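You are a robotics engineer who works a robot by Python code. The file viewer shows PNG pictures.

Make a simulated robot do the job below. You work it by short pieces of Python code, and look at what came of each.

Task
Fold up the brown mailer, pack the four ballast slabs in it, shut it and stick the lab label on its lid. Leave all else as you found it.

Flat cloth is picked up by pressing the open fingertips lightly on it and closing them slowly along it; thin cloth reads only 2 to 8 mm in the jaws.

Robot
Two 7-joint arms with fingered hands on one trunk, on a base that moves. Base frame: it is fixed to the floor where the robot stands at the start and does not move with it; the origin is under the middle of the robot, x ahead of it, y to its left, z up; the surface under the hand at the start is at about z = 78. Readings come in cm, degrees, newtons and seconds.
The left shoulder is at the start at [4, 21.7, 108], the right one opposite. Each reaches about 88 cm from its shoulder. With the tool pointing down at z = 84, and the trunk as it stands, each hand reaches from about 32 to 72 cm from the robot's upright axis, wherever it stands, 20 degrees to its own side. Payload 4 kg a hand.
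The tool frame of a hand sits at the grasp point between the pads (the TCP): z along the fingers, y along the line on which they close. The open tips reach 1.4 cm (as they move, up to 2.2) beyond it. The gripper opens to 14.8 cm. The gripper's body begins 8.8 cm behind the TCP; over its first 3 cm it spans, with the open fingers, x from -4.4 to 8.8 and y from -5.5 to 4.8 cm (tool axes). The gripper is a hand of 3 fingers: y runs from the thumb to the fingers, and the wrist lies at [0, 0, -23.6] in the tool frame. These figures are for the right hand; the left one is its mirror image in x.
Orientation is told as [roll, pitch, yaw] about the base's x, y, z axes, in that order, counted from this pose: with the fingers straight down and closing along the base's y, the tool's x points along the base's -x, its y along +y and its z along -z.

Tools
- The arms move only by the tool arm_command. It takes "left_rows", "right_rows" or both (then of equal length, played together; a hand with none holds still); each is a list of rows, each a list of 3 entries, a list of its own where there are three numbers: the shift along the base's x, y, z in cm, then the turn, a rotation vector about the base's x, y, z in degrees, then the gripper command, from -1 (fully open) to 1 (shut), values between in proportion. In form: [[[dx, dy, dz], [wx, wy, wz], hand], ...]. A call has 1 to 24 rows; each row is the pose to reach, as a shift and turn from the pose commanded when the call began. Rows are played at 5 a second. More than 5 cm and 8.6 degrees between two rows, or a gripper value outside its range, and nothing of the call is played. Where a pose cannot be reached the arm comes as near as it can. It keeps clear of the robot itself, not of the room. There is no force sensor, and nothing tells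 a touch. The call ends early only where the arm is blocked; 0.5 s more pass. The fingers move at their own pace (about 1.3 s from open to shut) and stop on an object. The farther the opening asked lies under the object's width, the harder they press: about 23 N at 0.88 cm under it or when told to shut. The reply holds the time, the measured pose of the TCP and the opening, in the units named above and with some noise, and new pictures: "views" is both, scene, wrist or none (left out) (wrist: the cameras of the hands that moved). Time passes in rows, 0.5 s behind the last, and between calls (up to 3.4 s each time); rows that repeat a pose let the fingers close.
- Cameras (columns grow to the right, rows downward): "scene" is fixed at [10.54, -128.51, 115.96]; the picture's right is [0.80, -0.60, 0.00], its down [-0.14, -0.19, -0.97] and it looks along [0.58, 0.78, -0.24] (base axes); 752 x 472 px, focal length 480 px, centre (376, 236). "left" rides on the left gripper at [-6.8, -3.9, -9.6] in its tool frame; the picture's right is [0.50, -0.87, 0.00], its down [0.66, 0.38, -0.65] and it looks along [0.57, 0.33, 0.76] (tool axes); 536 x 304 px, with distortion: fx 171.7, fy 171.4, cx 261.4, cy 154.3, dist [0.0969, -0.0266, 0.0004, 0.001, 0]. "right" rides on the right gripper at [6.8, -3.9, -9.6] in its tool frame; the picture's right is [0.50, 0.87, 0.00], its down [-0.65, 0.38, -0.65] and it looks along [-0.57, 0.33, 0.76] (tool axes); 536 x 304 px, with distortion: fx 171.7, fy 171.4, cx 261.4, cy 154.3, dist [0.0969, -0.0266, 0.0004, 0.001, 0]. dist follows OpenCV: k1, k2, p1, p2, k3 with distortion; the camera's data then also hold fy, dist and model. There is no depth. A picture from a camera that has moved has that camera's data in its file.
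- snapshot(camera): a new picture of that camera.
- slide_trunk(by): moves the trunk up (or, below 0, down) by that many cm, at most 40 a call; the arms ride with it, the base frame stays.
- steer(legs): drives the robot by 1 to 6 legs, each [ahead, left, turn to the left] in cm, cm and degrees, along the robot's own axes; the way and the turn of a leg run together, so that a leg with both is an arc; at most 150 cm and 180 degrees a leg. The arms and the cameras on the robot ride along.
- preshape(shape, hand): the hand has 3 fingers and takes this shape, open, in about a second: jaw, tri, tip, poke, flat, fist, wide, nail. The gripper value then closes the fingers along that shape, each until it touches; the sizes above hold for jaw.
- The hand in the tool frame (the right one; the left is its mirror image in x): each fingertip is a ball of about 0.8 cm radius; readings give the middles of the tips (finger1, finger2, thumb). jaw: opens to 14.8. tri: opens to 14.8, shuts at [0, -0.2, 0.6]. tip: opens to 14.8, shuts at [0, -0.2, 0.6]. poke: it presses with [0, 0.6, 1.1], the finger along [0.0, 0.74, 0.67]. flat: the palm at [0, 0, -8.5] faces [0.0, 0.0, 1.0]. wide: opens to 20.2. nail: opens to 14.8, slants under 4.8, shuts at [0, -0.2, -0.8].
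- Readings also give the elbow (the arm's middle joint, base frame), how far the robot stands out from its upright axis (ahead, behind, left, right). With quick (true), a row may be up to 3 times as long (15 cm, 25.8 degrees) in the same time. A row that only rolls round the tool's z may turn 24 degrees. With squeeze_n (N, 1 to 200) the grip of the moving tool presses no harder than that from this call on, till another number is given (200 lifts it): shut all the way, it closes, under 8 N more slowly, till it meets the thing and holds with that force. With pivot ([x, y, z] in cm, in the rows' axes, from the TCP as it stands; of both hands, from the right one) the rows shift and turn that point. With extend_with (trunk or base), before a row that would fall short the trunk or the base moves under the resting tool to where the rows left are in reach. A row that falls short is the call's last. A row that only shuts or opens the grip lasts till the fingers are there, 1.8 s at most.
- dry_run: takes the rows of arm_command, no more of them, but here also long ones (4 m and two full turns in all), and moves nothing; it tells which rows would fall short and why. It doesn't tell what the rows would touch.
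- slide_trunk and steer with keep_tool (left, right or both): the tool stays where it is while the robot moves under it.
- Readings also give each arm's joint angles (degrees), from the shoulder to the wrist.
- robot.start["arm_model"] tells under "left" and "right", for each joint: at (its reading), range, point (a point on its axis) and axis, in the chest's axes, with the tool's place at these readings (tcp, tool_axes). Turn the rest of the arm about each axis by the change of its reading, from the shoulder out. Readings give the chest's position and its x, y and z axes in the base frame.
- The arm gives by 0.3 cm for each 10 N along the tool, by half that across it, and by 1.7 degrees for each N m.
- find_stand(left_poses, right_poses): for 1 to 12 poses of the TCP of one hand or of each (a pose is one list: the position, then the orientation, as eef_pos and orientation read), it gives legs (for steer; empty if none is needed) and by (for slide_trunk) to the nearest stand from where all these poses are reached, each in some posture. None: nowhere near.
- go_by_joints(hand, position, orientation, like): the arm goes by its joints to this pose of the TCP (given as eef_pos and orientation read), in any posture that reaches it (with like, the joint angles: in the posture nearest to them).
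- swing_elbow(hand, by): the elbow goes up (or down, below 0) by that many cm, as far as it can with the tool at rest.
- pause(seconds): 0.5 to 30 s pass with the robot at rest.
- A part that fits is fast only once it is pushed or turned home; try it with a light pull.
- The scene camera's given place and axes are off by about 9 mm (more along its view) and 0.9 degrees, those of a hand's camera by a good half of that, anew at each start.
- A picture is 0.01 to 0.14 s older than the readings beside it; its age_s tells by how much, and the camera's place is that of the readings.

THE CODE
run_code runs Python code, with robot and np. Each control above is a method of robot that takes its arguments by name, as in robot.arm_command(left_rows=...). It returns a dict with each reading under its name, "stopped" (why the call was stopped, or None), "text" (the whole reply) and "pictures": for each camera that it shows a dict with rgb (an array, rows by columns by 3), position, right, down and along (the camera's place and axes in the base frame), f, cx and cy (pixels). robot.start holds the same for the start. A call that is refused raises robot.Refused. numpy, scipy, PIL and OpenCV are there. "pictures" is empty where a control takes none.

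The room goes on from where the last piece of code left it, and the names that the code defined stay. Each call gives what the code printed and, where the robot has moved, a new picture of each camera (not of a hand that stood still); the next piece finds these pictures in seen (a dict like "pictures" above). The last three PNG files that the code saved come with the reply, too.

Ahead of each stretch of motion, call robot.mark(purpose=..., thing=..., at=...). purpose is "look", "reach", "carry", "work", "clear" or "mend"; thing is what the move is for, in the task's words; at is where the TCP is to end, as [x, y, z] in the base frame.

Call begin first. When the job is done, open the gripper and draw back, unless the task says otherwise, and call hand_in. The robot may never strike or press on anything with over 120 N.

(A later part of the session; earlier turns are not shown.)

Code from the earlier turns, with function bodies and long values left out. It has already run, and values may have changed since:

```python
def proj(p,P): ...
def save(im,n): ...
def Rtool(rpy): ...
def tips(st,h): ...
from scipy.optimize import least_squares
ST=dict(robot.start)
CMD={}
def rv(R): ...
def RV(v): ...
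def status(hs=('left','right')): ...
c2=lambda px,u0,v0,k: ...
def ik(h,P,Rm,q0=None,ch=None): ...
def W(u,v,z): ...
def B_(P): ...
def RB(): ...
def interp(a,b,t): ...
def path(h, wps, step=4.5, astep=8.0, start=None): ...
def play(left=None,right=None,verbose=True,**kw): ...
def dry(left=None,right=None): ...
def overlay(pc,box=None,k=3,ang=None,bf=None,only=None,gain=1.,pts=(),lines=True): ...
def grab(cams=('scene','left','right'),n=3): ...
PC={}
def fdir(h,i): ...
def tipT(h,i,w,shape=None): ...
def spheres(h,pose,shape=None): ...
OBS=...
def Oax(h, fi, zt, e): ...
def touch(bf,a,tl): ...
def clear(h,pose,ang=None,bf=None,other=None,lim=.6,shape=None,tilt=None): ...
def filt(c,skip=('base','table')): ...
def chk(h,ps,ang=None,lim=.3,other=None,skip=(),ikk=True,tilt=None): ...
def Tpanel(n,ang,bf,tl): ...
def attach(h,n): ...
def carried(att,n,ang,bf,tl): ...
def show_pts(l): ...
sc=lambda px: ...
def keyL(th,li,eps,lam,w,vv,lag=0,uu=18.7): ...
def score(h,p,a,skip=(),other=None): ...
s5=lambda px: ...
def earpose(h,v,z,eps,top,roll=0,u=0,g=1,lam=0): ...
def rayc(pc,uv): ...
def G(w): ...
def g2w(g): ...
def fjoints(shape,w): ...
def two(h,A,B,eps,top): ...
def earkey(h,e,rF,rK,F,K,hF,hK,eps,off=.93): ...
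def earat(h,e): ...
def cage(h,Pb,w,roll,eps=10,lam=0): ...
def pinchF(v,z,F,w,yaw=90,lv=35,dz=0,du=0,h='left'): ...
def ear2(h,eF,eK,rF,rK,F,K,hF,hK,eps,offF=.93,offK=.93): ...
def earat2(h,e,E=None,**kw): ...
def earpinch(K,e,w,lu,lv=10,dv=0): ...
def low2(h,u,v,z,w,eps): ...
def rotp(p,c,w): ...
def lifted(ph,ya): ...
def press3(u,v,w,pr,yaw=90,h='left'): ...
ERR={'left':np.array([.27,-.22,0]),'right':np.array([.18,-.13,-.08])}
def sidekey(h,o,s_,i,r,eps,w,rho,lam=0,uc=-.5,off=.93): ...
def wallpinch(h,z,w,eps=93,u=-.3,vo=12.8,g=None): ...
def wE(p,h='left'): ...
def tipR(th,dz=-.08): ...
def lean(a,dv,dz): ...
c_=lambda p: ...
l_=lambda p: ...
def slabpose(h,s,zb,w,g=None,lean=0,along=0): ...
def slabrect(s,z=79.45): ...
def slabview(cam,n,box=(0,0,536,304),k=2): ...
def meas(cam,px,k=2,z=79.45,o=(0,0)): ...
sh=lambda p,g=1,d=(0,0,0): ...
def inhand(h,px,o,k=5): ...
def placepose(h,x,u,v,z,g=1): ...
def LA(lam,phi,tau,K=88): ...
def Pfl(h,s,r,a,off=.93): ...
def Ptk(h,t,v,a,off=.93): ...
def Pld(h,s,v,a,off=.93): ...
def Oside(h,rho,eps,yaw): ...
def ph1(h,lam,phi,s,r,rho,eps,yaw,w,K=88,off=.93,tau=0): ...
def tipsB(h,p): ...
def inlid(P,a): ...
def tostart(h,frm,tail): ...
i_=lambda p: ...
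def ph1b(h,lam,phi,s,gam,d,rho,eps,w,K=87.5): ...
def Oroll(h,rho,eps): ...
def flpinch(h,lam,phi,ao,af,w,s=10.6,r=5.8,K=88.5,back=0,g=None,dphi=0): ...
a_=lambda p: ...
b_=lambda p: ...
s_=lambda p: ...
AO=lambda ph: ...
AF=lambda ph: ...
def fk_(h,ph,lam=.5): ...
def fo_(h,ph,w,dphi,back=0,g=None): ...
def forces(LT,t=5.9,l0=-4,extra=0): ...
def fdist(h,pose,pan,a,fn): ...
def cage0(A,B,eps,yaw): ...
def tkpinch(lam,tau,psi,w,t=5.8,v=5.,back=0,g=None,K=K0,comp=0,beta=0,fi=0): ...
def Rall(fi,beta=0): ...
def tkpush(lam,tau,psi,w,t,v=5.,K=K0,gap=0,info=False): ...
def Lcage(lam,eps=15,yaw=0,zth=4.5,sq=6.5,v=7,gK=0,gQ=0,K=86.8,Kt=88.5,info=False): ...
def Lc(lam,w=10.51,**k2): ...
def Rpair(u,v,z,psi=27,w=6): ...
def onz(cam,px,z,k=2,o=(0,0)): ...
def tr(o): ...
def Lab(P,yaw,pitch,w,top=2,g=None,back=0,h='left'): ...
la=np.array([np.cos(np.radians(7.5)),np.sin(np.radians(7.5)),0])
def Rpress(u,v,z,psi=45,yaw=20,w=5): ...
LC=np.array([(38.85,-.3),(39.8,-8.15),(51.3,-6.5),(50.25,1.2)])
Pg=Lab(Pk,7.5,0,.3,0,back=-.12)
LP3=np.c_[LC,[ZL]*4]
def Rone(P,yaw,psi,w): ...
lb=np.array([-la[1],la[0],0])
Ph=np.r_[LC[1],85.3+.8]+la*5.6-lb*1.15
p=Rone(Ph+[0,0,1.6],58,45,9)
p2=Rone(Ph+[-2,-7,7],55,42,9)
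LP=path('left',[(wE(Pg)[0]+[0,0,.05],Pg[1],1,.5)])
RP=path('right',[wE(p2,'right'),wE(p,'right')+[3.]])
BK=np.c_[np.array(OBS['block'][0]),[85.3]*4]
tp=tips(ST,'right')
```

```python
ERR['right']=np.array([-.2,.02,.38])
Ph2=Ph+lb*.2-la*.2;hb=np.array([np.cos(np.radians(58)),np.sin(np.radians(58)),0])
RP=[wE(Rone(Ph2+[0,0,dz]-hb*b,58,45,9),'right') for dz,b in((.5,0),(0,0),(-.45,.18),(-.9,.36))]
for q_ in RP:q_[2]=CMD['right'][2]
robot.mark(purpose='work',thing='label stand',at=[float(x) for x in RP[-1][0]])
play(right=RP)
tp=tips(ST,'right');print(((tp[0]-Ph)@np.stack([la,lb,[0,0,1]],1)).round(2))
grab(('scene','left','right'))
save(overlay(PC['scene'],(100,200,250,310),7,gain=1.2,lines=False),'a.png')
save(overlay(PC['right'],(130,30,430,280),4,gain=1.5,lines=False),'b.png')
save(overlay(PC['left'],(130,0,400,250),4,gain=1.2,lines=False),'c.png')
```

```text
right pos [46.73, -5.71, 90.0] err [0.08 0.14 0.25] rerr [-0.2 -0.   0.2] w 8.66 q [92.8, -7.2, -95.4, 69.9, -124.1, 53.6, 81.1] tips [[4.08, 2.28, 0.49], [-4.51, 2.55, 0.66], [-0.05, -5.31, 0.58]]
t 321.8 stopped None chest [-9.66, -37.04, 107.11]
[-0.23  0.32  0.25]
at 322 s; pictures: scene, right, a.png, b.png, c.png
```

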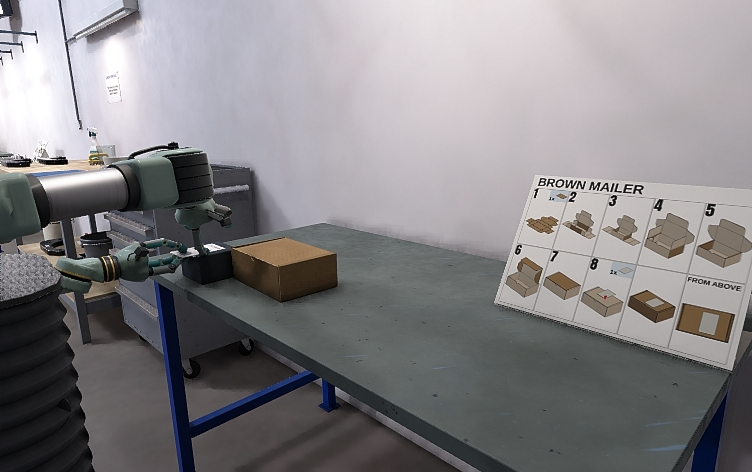

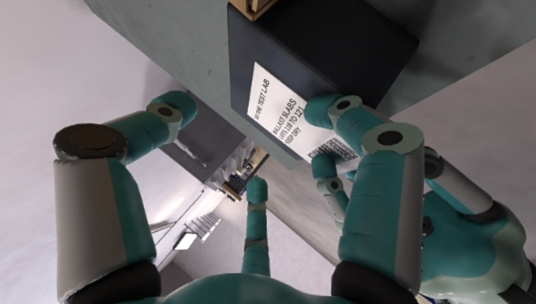

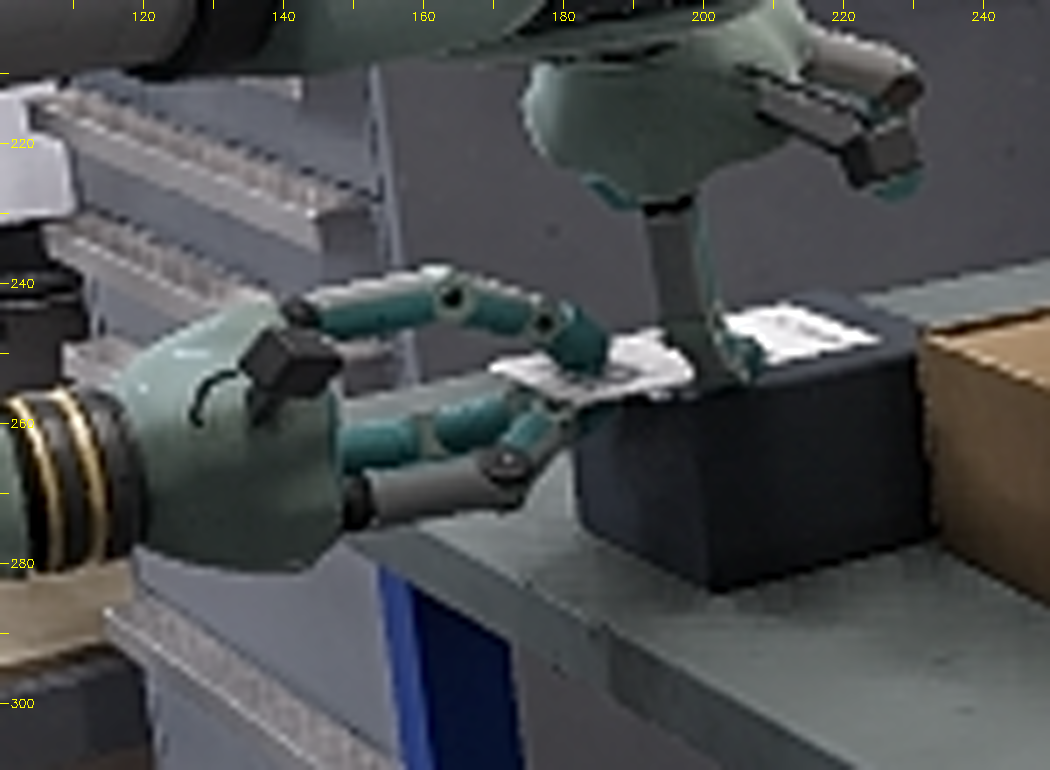

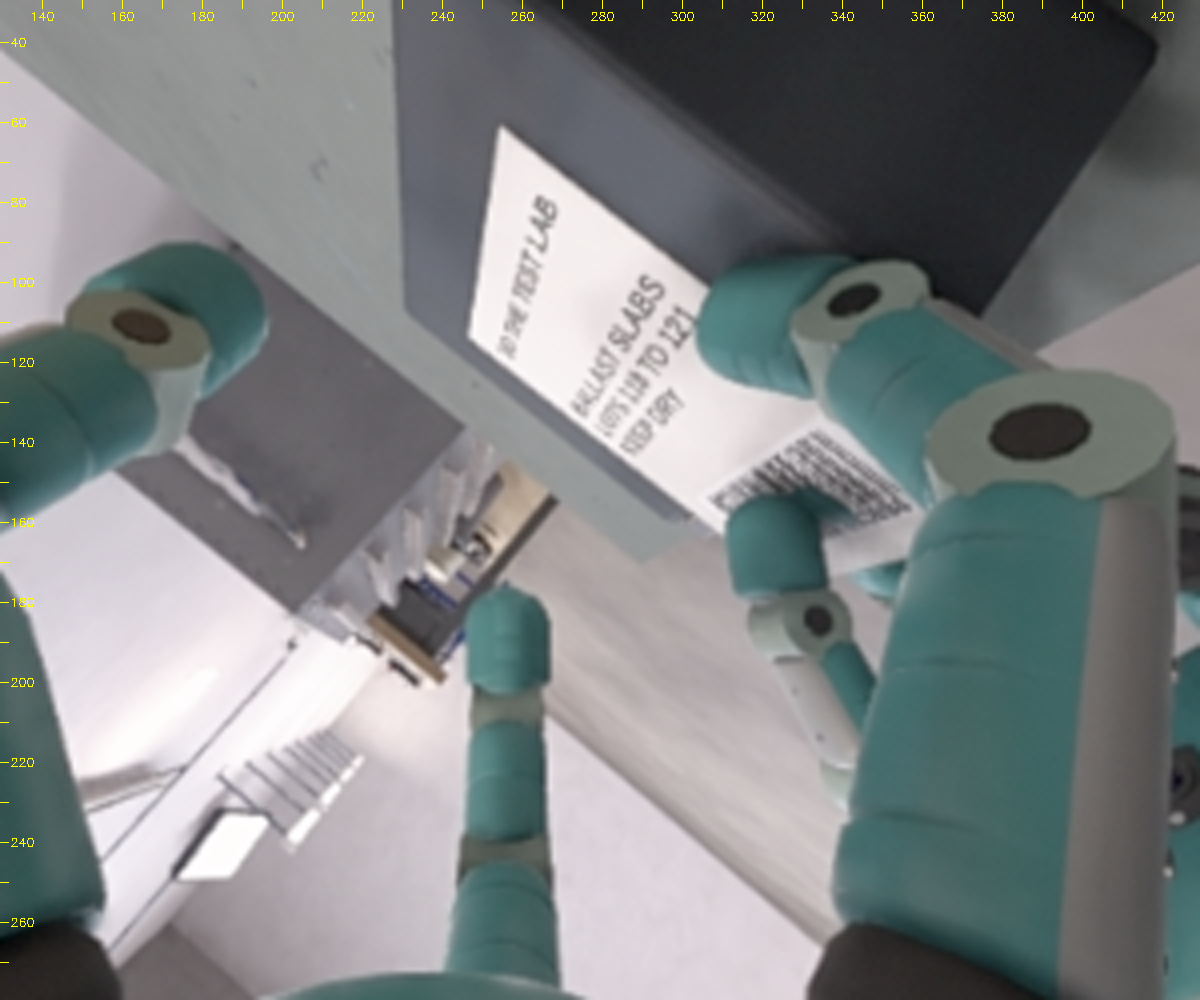

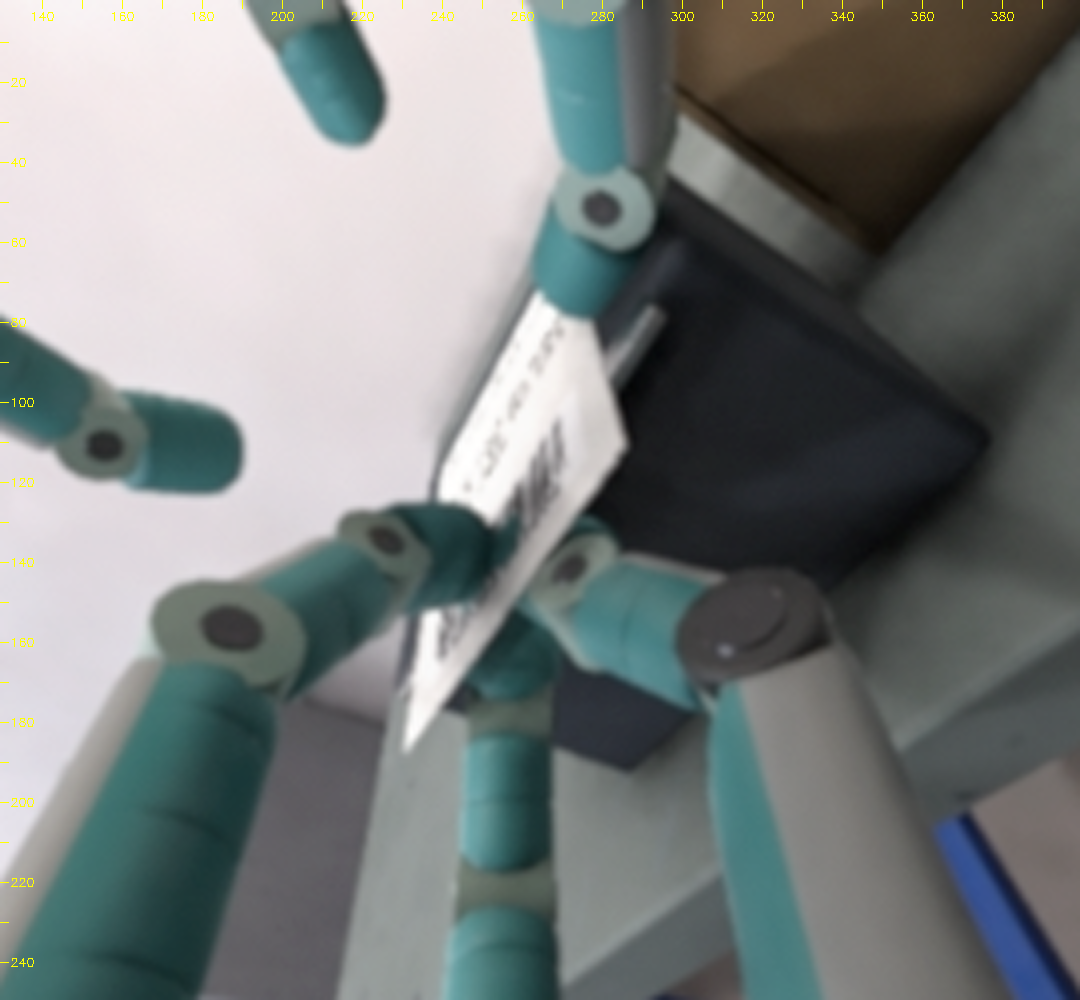

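```python
c=CMD['left']
LP=path('left',[(c[0]-la*1.7+[0,0,.35],None,1,.45)])
robot.mark(purpose='work',thing='lab label',at=[float(x) for x in LP[-1][0]])
play(left=LP,squeeze_n=20);status(['right'])
grab(('scene','left','right'))
save(overlay(PC['scene'],(100,200,250,310),7,gain=1.2,lines=False),'a.png')
save(overlay(PC['right'],(130,30,430,280),4,gain=1.5,lines=False),'b.png')
save(overlay(PC['left'],(130,0,400,250),4,gain=1.2,lines=False),'c.png')
```

```text
left pos [38.61, -4.26, 85.75] err [-0.02  0.02 -0.03] rerr [ 0.1 -0.  -0.1] w 0.0 q [5.7, 46.7, -32.1, 131.5, -20.3, -62.5, 150.4] tips [[-0.43, 0.5, 0.59], [0.56, 0.09, 0.38], [0.02, -0.75, 0.6]]
t 324.0 stopped None chest [-9.76, -37.12, 107.49]
right pos [46.55, -5.55, 90.26] err [-0.1   0.3   0.51] rerr [ 0.1 -0.3  0.3] w 8.89 q [92.7, -7.4, -95.3, 69.6, -124.1, 53.4, 81.0] tips [[4.43, 2.62, 0.57], [-4.51, 2.55, 0.66], [-0.05, -5.31, 0.58]]
t 324.0 stopped None chest [-9.76, -37.12, 107.49]
at 324 s; pictures: scene, right, left, a.png, b.png, c.png
```

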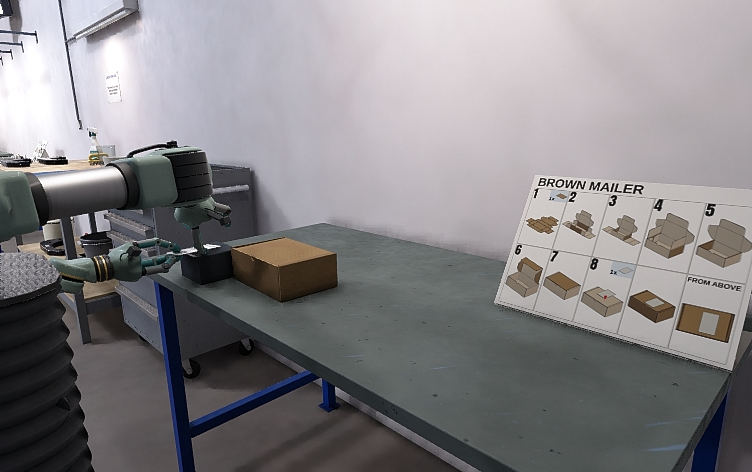

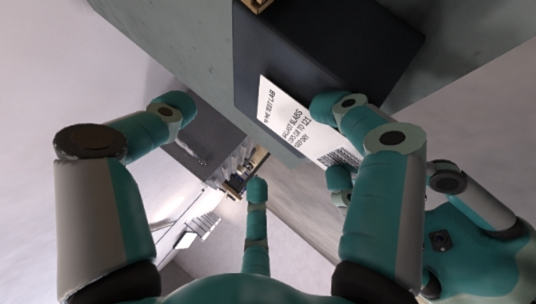

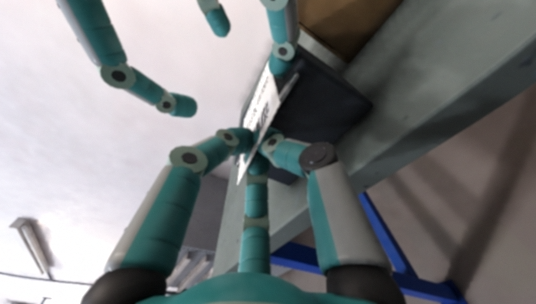

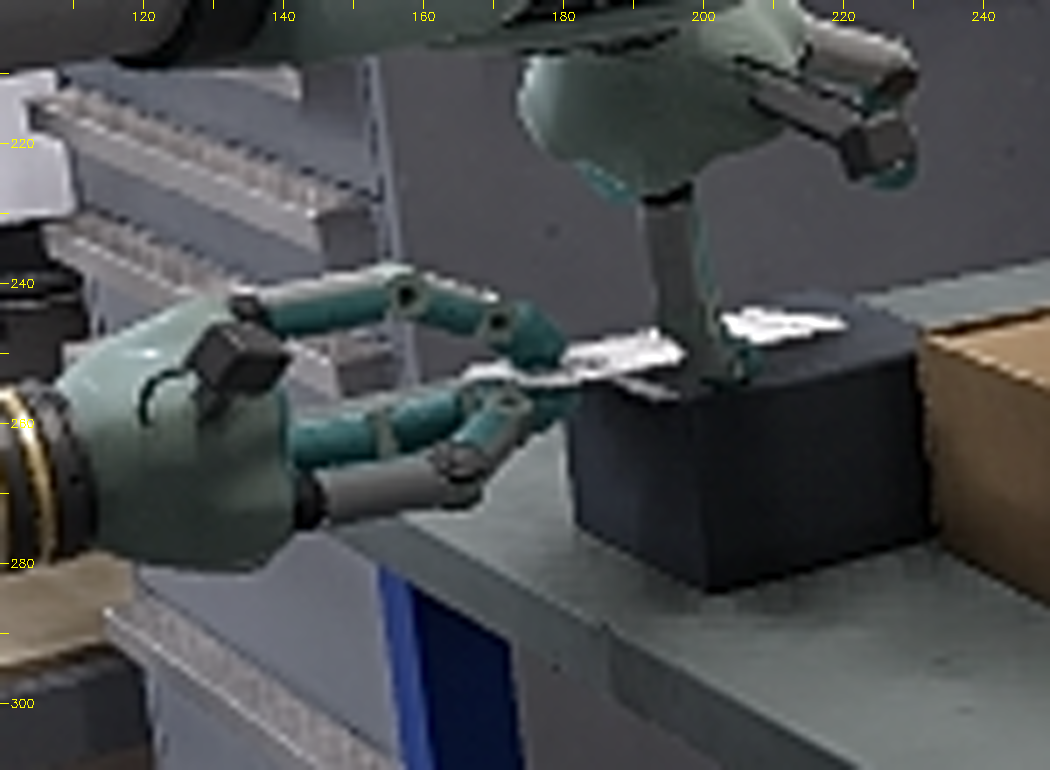

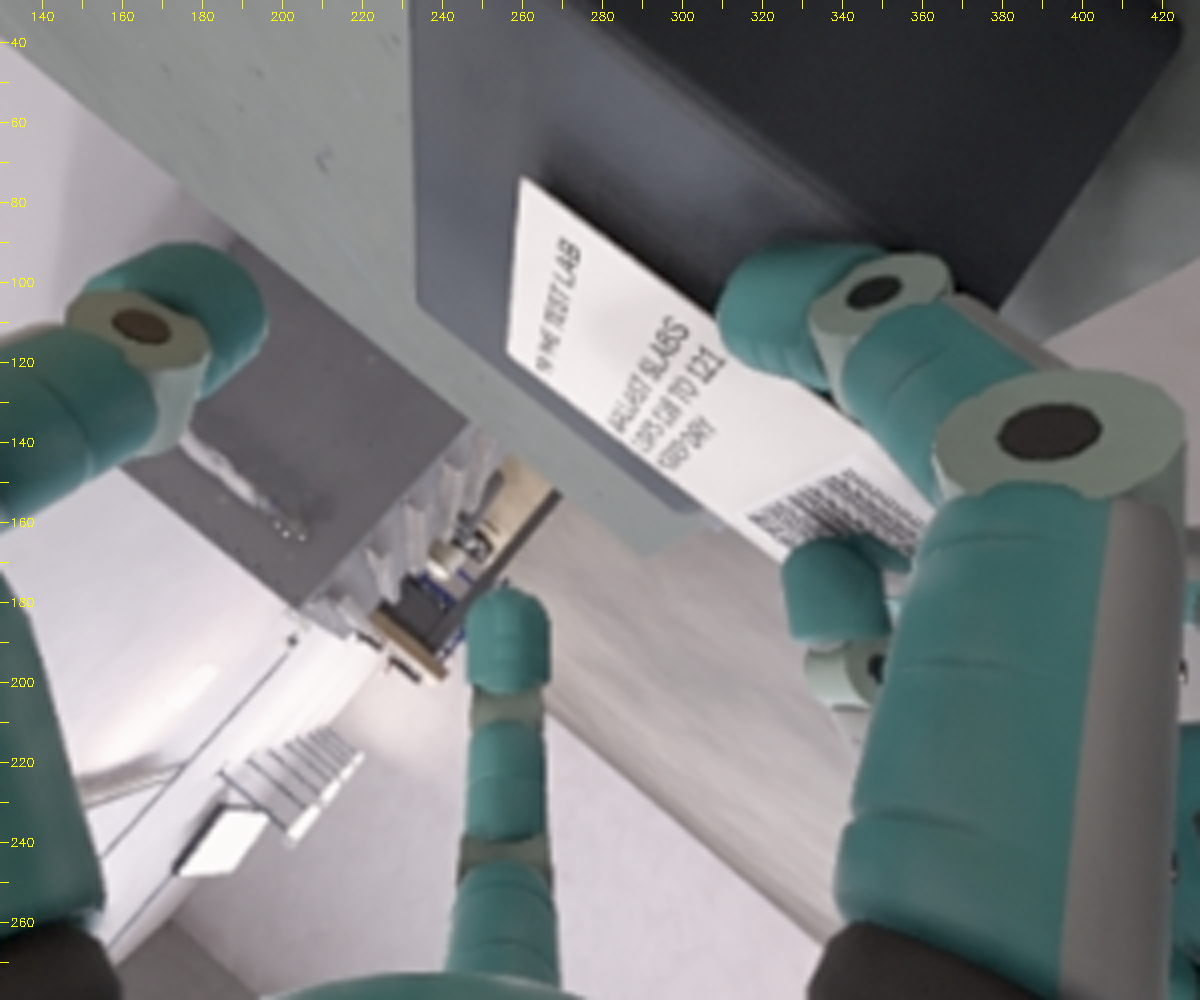

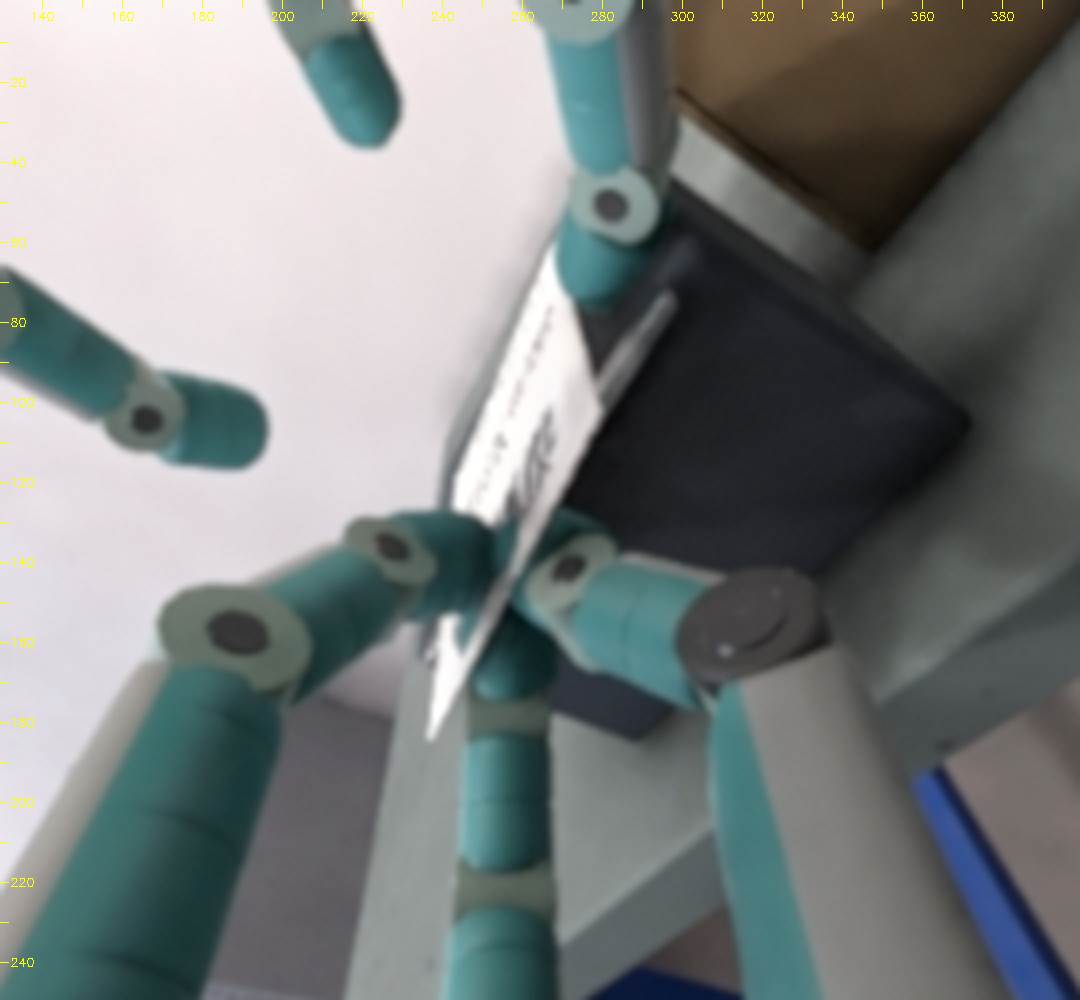

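```python
OBS.pop('label',None)
ERR['right']=np.array([-.1,-.1,.1]);ERR['left']=np.array([.03,0,.03])
r=CMD['right'];c=CMD['left']
Rw=Rpress(1.5,-13,14.5,psi=40,yaw=25,w=5)
RP=path('right',[(r[0]+[0,-.5,2.5],None,None,1.3),(r[0]+[1,-6,6],interp(r,Rw,.2)[1],G(8)),wE(Rw,'right')],step=3.2)
Hov=Lab(W(-4.2,-2.1,14.3),5.75,14,.3,0,g=1)
LP=[c]*4+path('left',[(c[0]+[0,0,2.2],None,1,1.2),(c[0]+[2.5,-7,5],interp(c,Hov,.2)[1],1),(c[0]+[8,-14,7],interp(c,Hov,.55)[1],1),Hov],step=3.0)
print(len(RP),len(LP));chk('right',RP,lim=1.5,other=LP);chk('left',LP,lim=1.2,other=RP,skip=('table',))
dry(left=LP+path('left',[Lab(W(-4.2,-2.1,11.2),5.75,15,.3,0,g=1),Lab(W(-4.2,-2.1,11.2),5.75,15,.3,0,g=1,back=6)],start=LP[-1]),right=RP)
# label corners along the way against the right hand
def labc(p): 
    z=p[1][:,2];u=p[1]@fdir('left',0);s=np.cross(u,z);o=p[0]+u*.25;return np.array([o+z*a+s*b for a in(-1,5,10.7) for b in(-3.9,0,3.9)])
for i,p in enumerate(LP):
    _,C_,r_=spheres('right',RP[min(i,len(RP)-1)]);Lc_=labc(p);print(i,round((np.linalg.norm(Lc_[:,None]-C_[None],axis=-1)-r_).min(),1),B_(Lc_[7]).round(1),end=' | ')
```

```text
14 17
0 {'f1dist/block': 1.1, 'f1tip/block': 0.7} 
last q [  91.7   17.8  -84.    67.4 -128.6   71.3  129. ]
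last q [ 42.9   8.7 -42.  106.6  11.  -91.2 131. ]
every row is in reach
left fingertips at the last pose, as now bent (base frame): [[50.5, -24.3, 91.2], [49.9, -24.2, 90.2], [50.3, -25.2, 90.2]]
right fingertips at the last pose, as now bent (base frame): [[59.9, -30.7, 92.1], [67.3, -31.5, 97.1], [64.4, -38.5, 92.0]]
0 1.0 [-8.8 19.6  7.9] | 1 2.0 [-8.8 19.6  7.9] | 2 3.8 [-8.8 19.6  7.9] | 3 5.8 [-8.8 19.6  7.9] | 4 7.0 [-8.8 19.6  9. ] | 5 8.4 [-8.8 19.6 10.1] | 6 8.0 [-8.2 17.1 10.9] | 7 7.6 [-7.6 14.7 11.7] | 8 6.9 [-7.  12.3 12.4] | 9 7.1 [-5.8 10.4 12.7] | 10 7.4 [-4.6  8.5 13. ] | 11 7.7 [-3.5  6.6 13.2] | 12 8.0 [-2.3  4.6 13.5] | 13 8.6 [-0.3  3.  13.1] | 14 6.9 [ 1.7  1.3 12.7] | 15 5.1 [ 3.7 -0.4 12.2] | 16 3.9 [ 5.7 -2.1 11.8] |
at 324 s; pictures: scene
```

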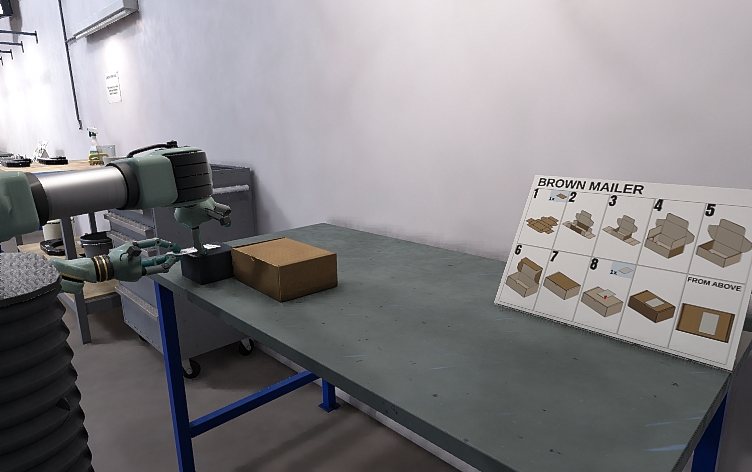

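```python
robot.mark(purpose='carry',thing='lab label',at=[float(x) for x in LP[-1][0]])
play(left=LP,right=RP,squeeze_n=14)
grab()
def labq(p):
    z=p[1][:,2];u=p[1]@fdir('left',0);s=np.cross(u,z);o=p[0]+u*.25;return np.array([o+z*a+s*b for a,b in((-.85,3.88),(-.85,-3.88),(10.7,-3.88),(10.7,3.88))])
pl=[np.array(ST['left_eef_pos']),Rtool(ST['left_orientation']),1];Q4=labq(pl)
save(overlay(PC['scene'],(200,170,360,310),7,gain=1.2,lines=False,pts=Q4),'a.png')
save(overlay(PC['right'],(130,30,430,280),4,gain=1.3,lines=False,pts=Q4),'b.png')
save(overlay(PC['left'],(130,0,400,250),4,gain=1.2,lines=False,pts=Q4),'c.png')
```

```text
left pos [55.51, -23.91, 92.35] err [0.02 0.11 0.07] rerr [-0. -0.  0.] w 0.0 q [42.8, 9.4, -42.1, 108.8, 11.9, -92.8, 131.6] tips [[-0.61, 0.46, 0.61], [0.66, 0.21, 0.56], [0.02, -0.75, 0.6]]
right pos [63.4, -33.34, 93.95] err [-0.    0.56 -0.27] rerr [-0.2  0.  -0.1] w 4.94 q [92.0, 17.5, -83.7, 69.1, -130.5, 72.7, 130.5] tips [[2.88, 1.67, 0.57], [-2.71, 1.63, 0.64], [0.03, -3.32, 0.6]]
t 328.9 stopped None chest [-9.5, -37.24, 107.35]
at 329 s; pictures: scene, right, left, a.png, b.png, c.png
```

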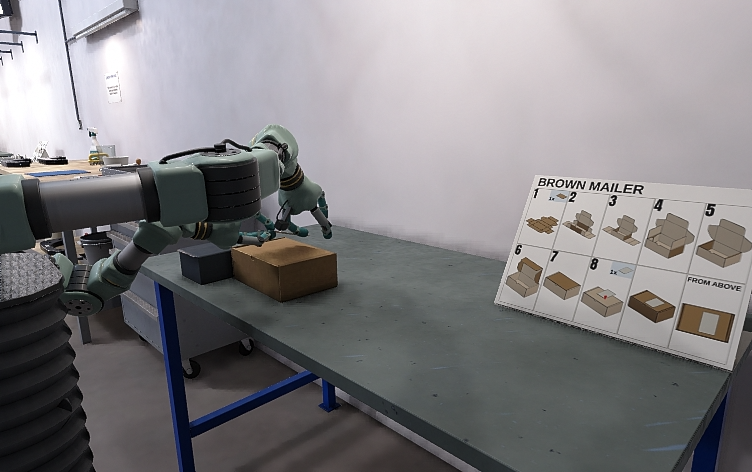

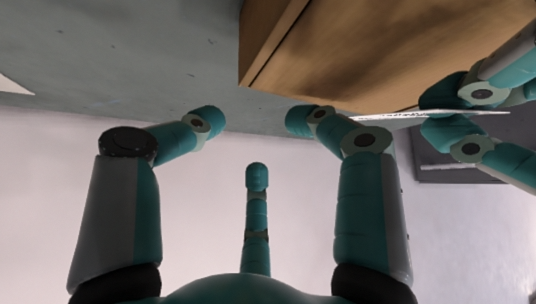

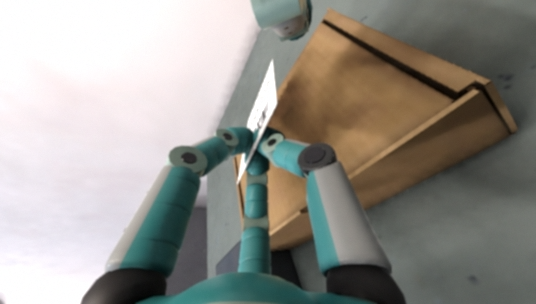

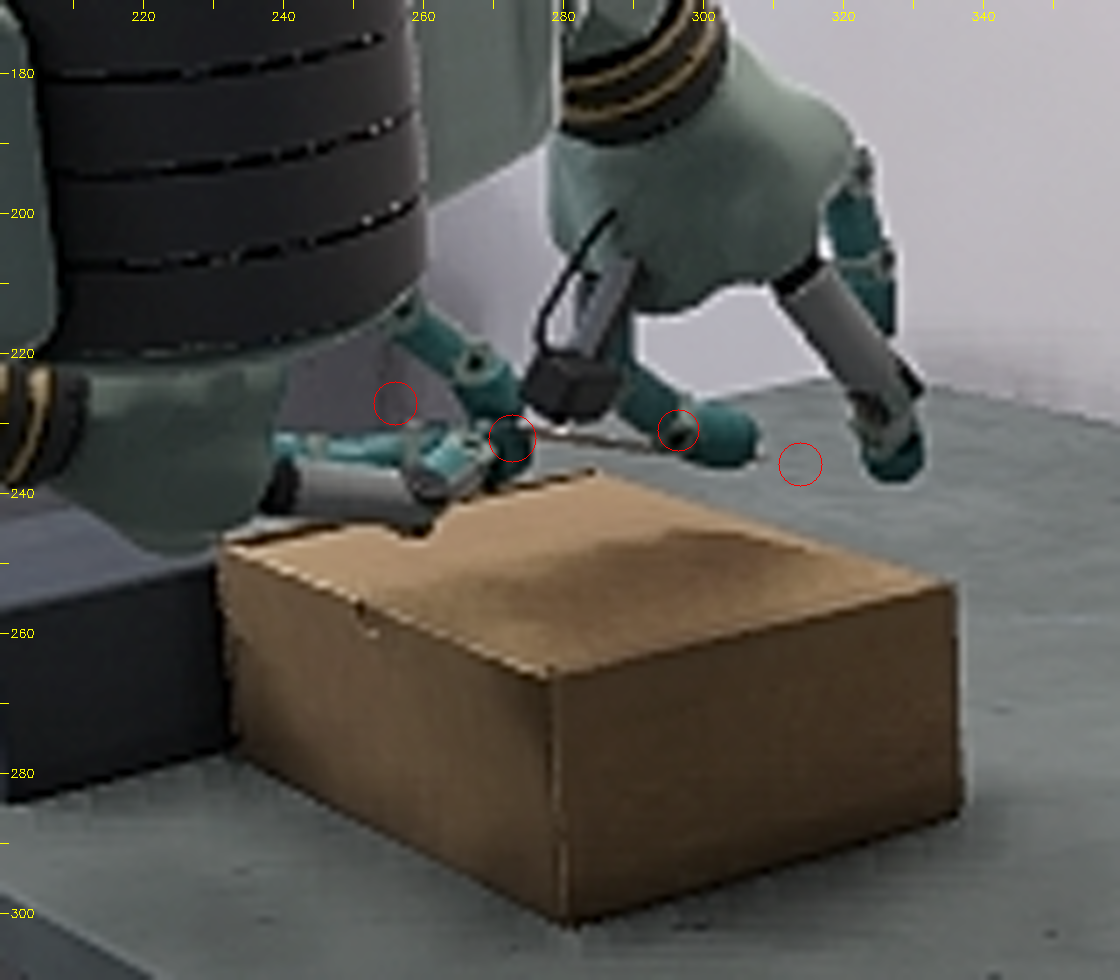

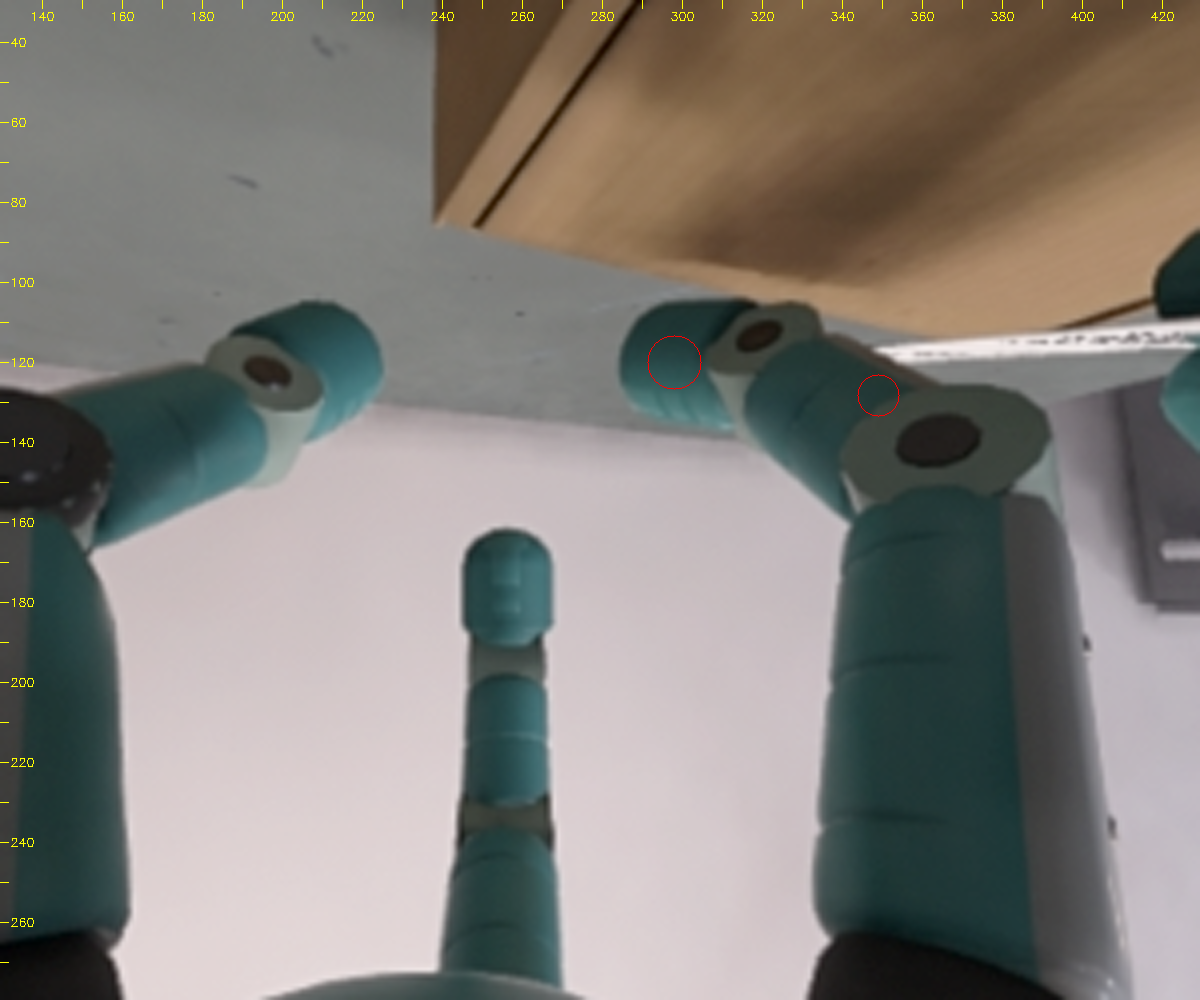

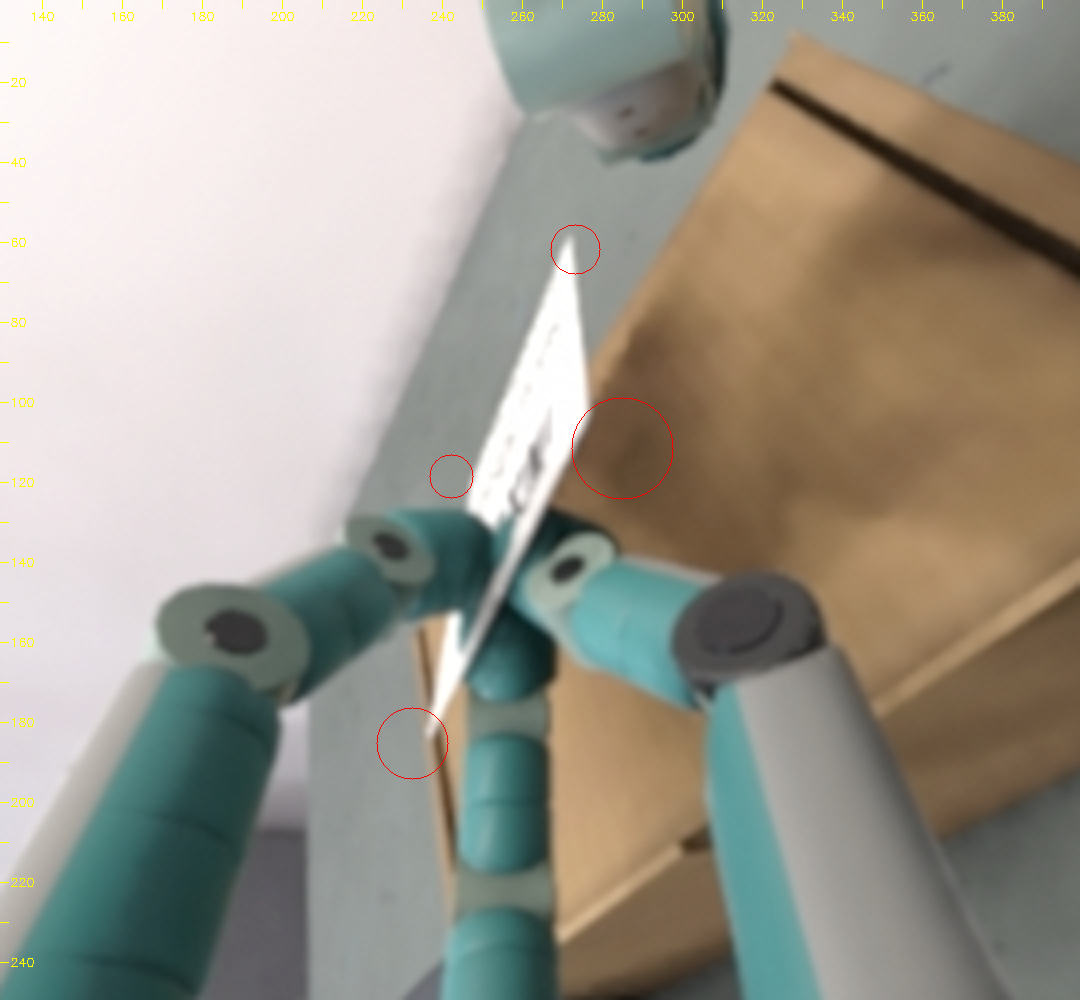

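```python
save(overlay(PC['right'],(330,70,536,170),6,gain=1.1,lines=False),'b.png')
LQ=np.array([(-5.75,3.88,0),(-5.75,-3.88,0),(5.75,-3.88,0),(5.75,3.88,0)])
def labfit(ob,R0,c0,lines=()):
    def f(x):
        Q=c0+x[:3]+LQ@(RV(x[3:])@R0).T
        r=[(proj(PC[c],Q[i:i+1])[0]-uv)*w for i,c,uv,w in ob]
        for i,j,c,uv in lines:
            o,d=rayc(PC[c],uv);n=np.cross(Q[i]-o,Q[j]-o);n/=np.linalg.norm(n);r.append([d@n*PC[c]['f']*.7])
        return np.concatenate(r+[x[:3]*.5,x[3:]*.01])
    so=least_squares(f,np.zeros(6));print(so.fun.round(1));return c0+so.x[:3],RV(so.x[3:])@R0
z=pl[1][:,2];u=pl[1]@fdir('left',0);R0=np.stack([z,np.cross(u,z),u],1);c0=Q4.mean(0)
ob=[(2,'left',c2((571,233),130,0,4),1),(1,'left',c2((591,410),130,0,4),1),(0,'left',c2((430,742),130,0,4),1),(1,'right',np.array([510,113]),.3),(2,'scene',c2((764,457),200,170,7),.5)]
cL,RL=labfit(ob,R0,c0,lines=[(2,3,'left',c2((470,505),130,0,4)),(0,3,'left',c2((447,620),130,0,4))])
Q=cL+LQ@RL.T;print(B_(Q).round(2),B_(cL).round(2),'rot in box',rv(RB().T@RL).round(1),'rel hand',rv(R0.T@RL).round(1),(R0.T@(cL-c0)).round(2))
save(overlay(PC['left'],None,2,gain=1.2,pts=Q,ang=LA(91.3,100,89,89.5),only=['lid','F','oR','sR','oL']),'c.png')
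save(overlay(PC['right'],None,2,gain=1.2,pts=Q,ang=LA(91.3,100,89,89.5),only=['lid','F','oR','sR','oL']),'a.png')
```

```text
[ 2.2 -4.5  0.6  1.4 -2.4  8.1 -7.6  1.1  1.4 -0.5 -0.2 -0.7 -0.6 -0.5
  0.3 -0.1  0.   0. ]
[[-6.71  1.13 15.  ]
 [-6.54 -6.55 16.1 ]
 [ 4.47 -6.79 12.79]
 [ 4.31  0.89 11.68]] [-1.12 -2.83 13.89] rot in box [-8.3 16.8  0. ] rel hand [-8.2  2.8 -1. ] [-1.4  -0.84  0.26]
at 329 s; pictures: b.png, c.png, a.png
```

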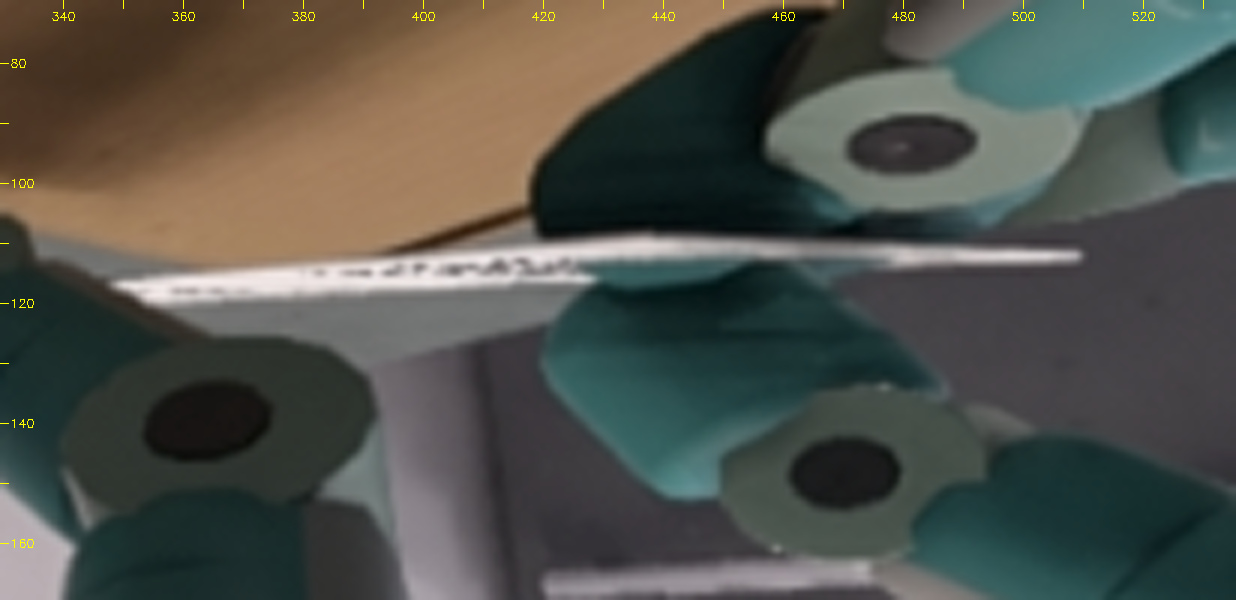

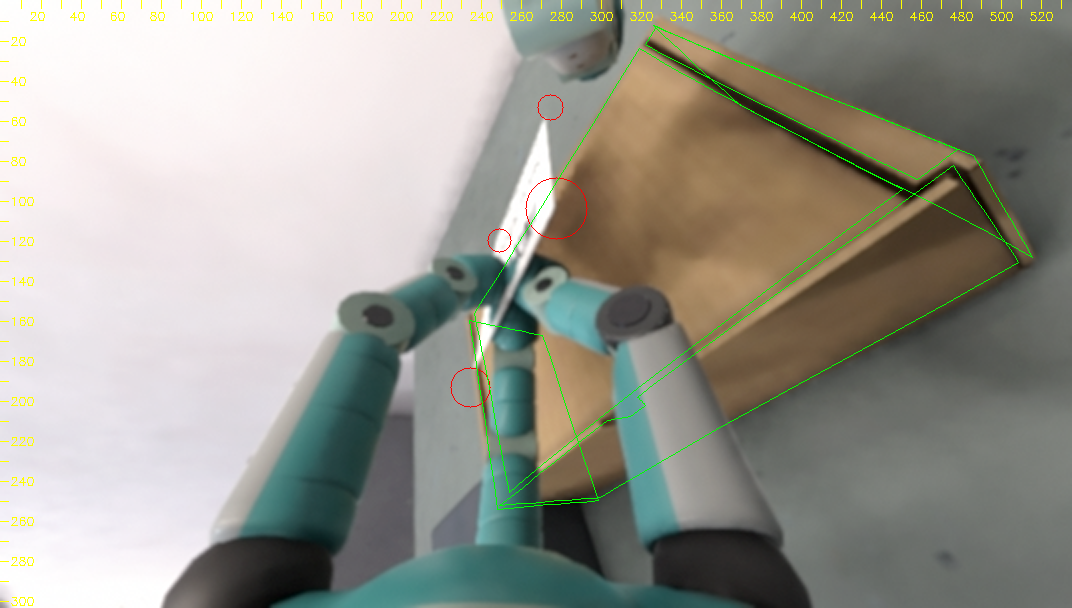

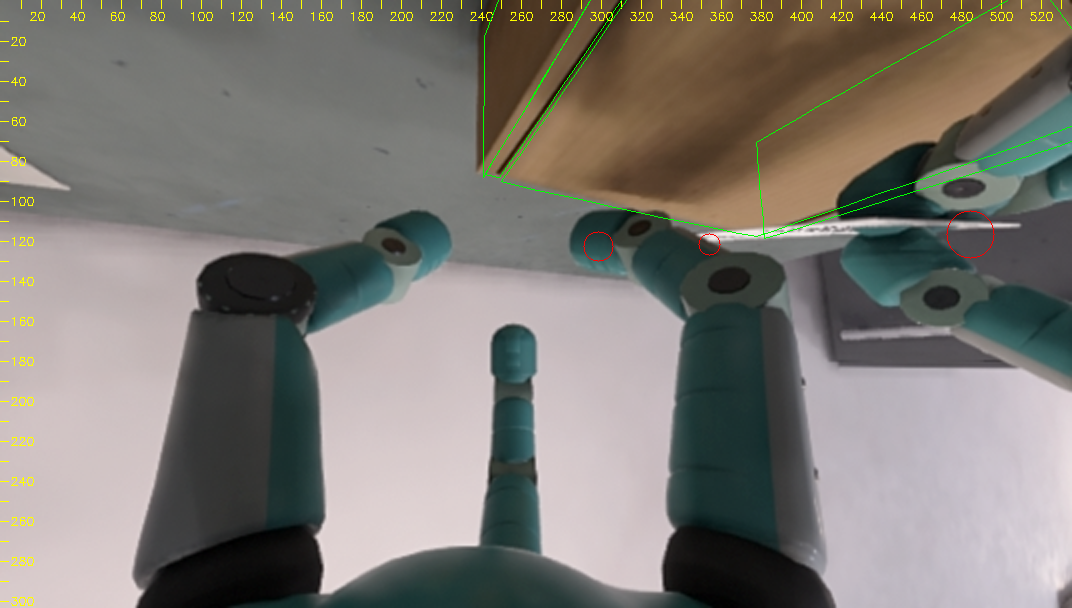

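```python
ob=[(2,'left',c2((571,233),130,0,4),1),(1,'left',c2((591,410),130,0,4),1),(0,'left',c2((430,742),130,0,4),1),(0,'right',np.array([510,112]),.3),(1,'right',np.array([440,108.5]),.3),(2,'scene',c2((764,457),200,170,7),.3)]
cL,RL=labfit(ob,R0,c0,lines=[(2,3,'left',c2((470,505),130,0,4)),(0,3,'left',c2((447,620),130,0,4))])
Q=cL+LQ@RL.T;print(B_(Q).round(2),B_(cL).round(2),'rot in box',rv(RB().T@RL).round(1),'rel hand',rv(R0.T@RL).round(1),(R0.T@(cL-c0)).round(2))
ALID=LA(91.3,100,89,89.5);ALID['F']=89
save(overlay(PC['left'],None,2,gain=1.2,pts=Q,ang=ALID,only=['lid','F','oR','sR','oL']),'c.png')
save(overlay(PC['right'],None,2,gain=1.2,pts=Q,ang=ALID,only=['lid','F','oR','sR','oL']),'a.png')
```

```text
[ 0.1  0.4  0.2  0.2  0.4 -0.6  0.4  0.8  0.4  1.2  1.8  0.  -0.8 -0.8
 -0.  -0.1 -0.  -0.1  0.   0. ]
[[-5.53  1.57 14.39]
 [-5.25 -6.12 15.37]
 [ 5.8  -6.12 12.18]
 [ 5.52  1.57 11.21]] [ 0.14 -2.28 13.29] rot in box [-7.5 16.1  1.1] rel hand [-7.5  2.1  0.1] [-0.03 -0.28 -0.02]
at 329 s; pictures: c.png, a.png
```

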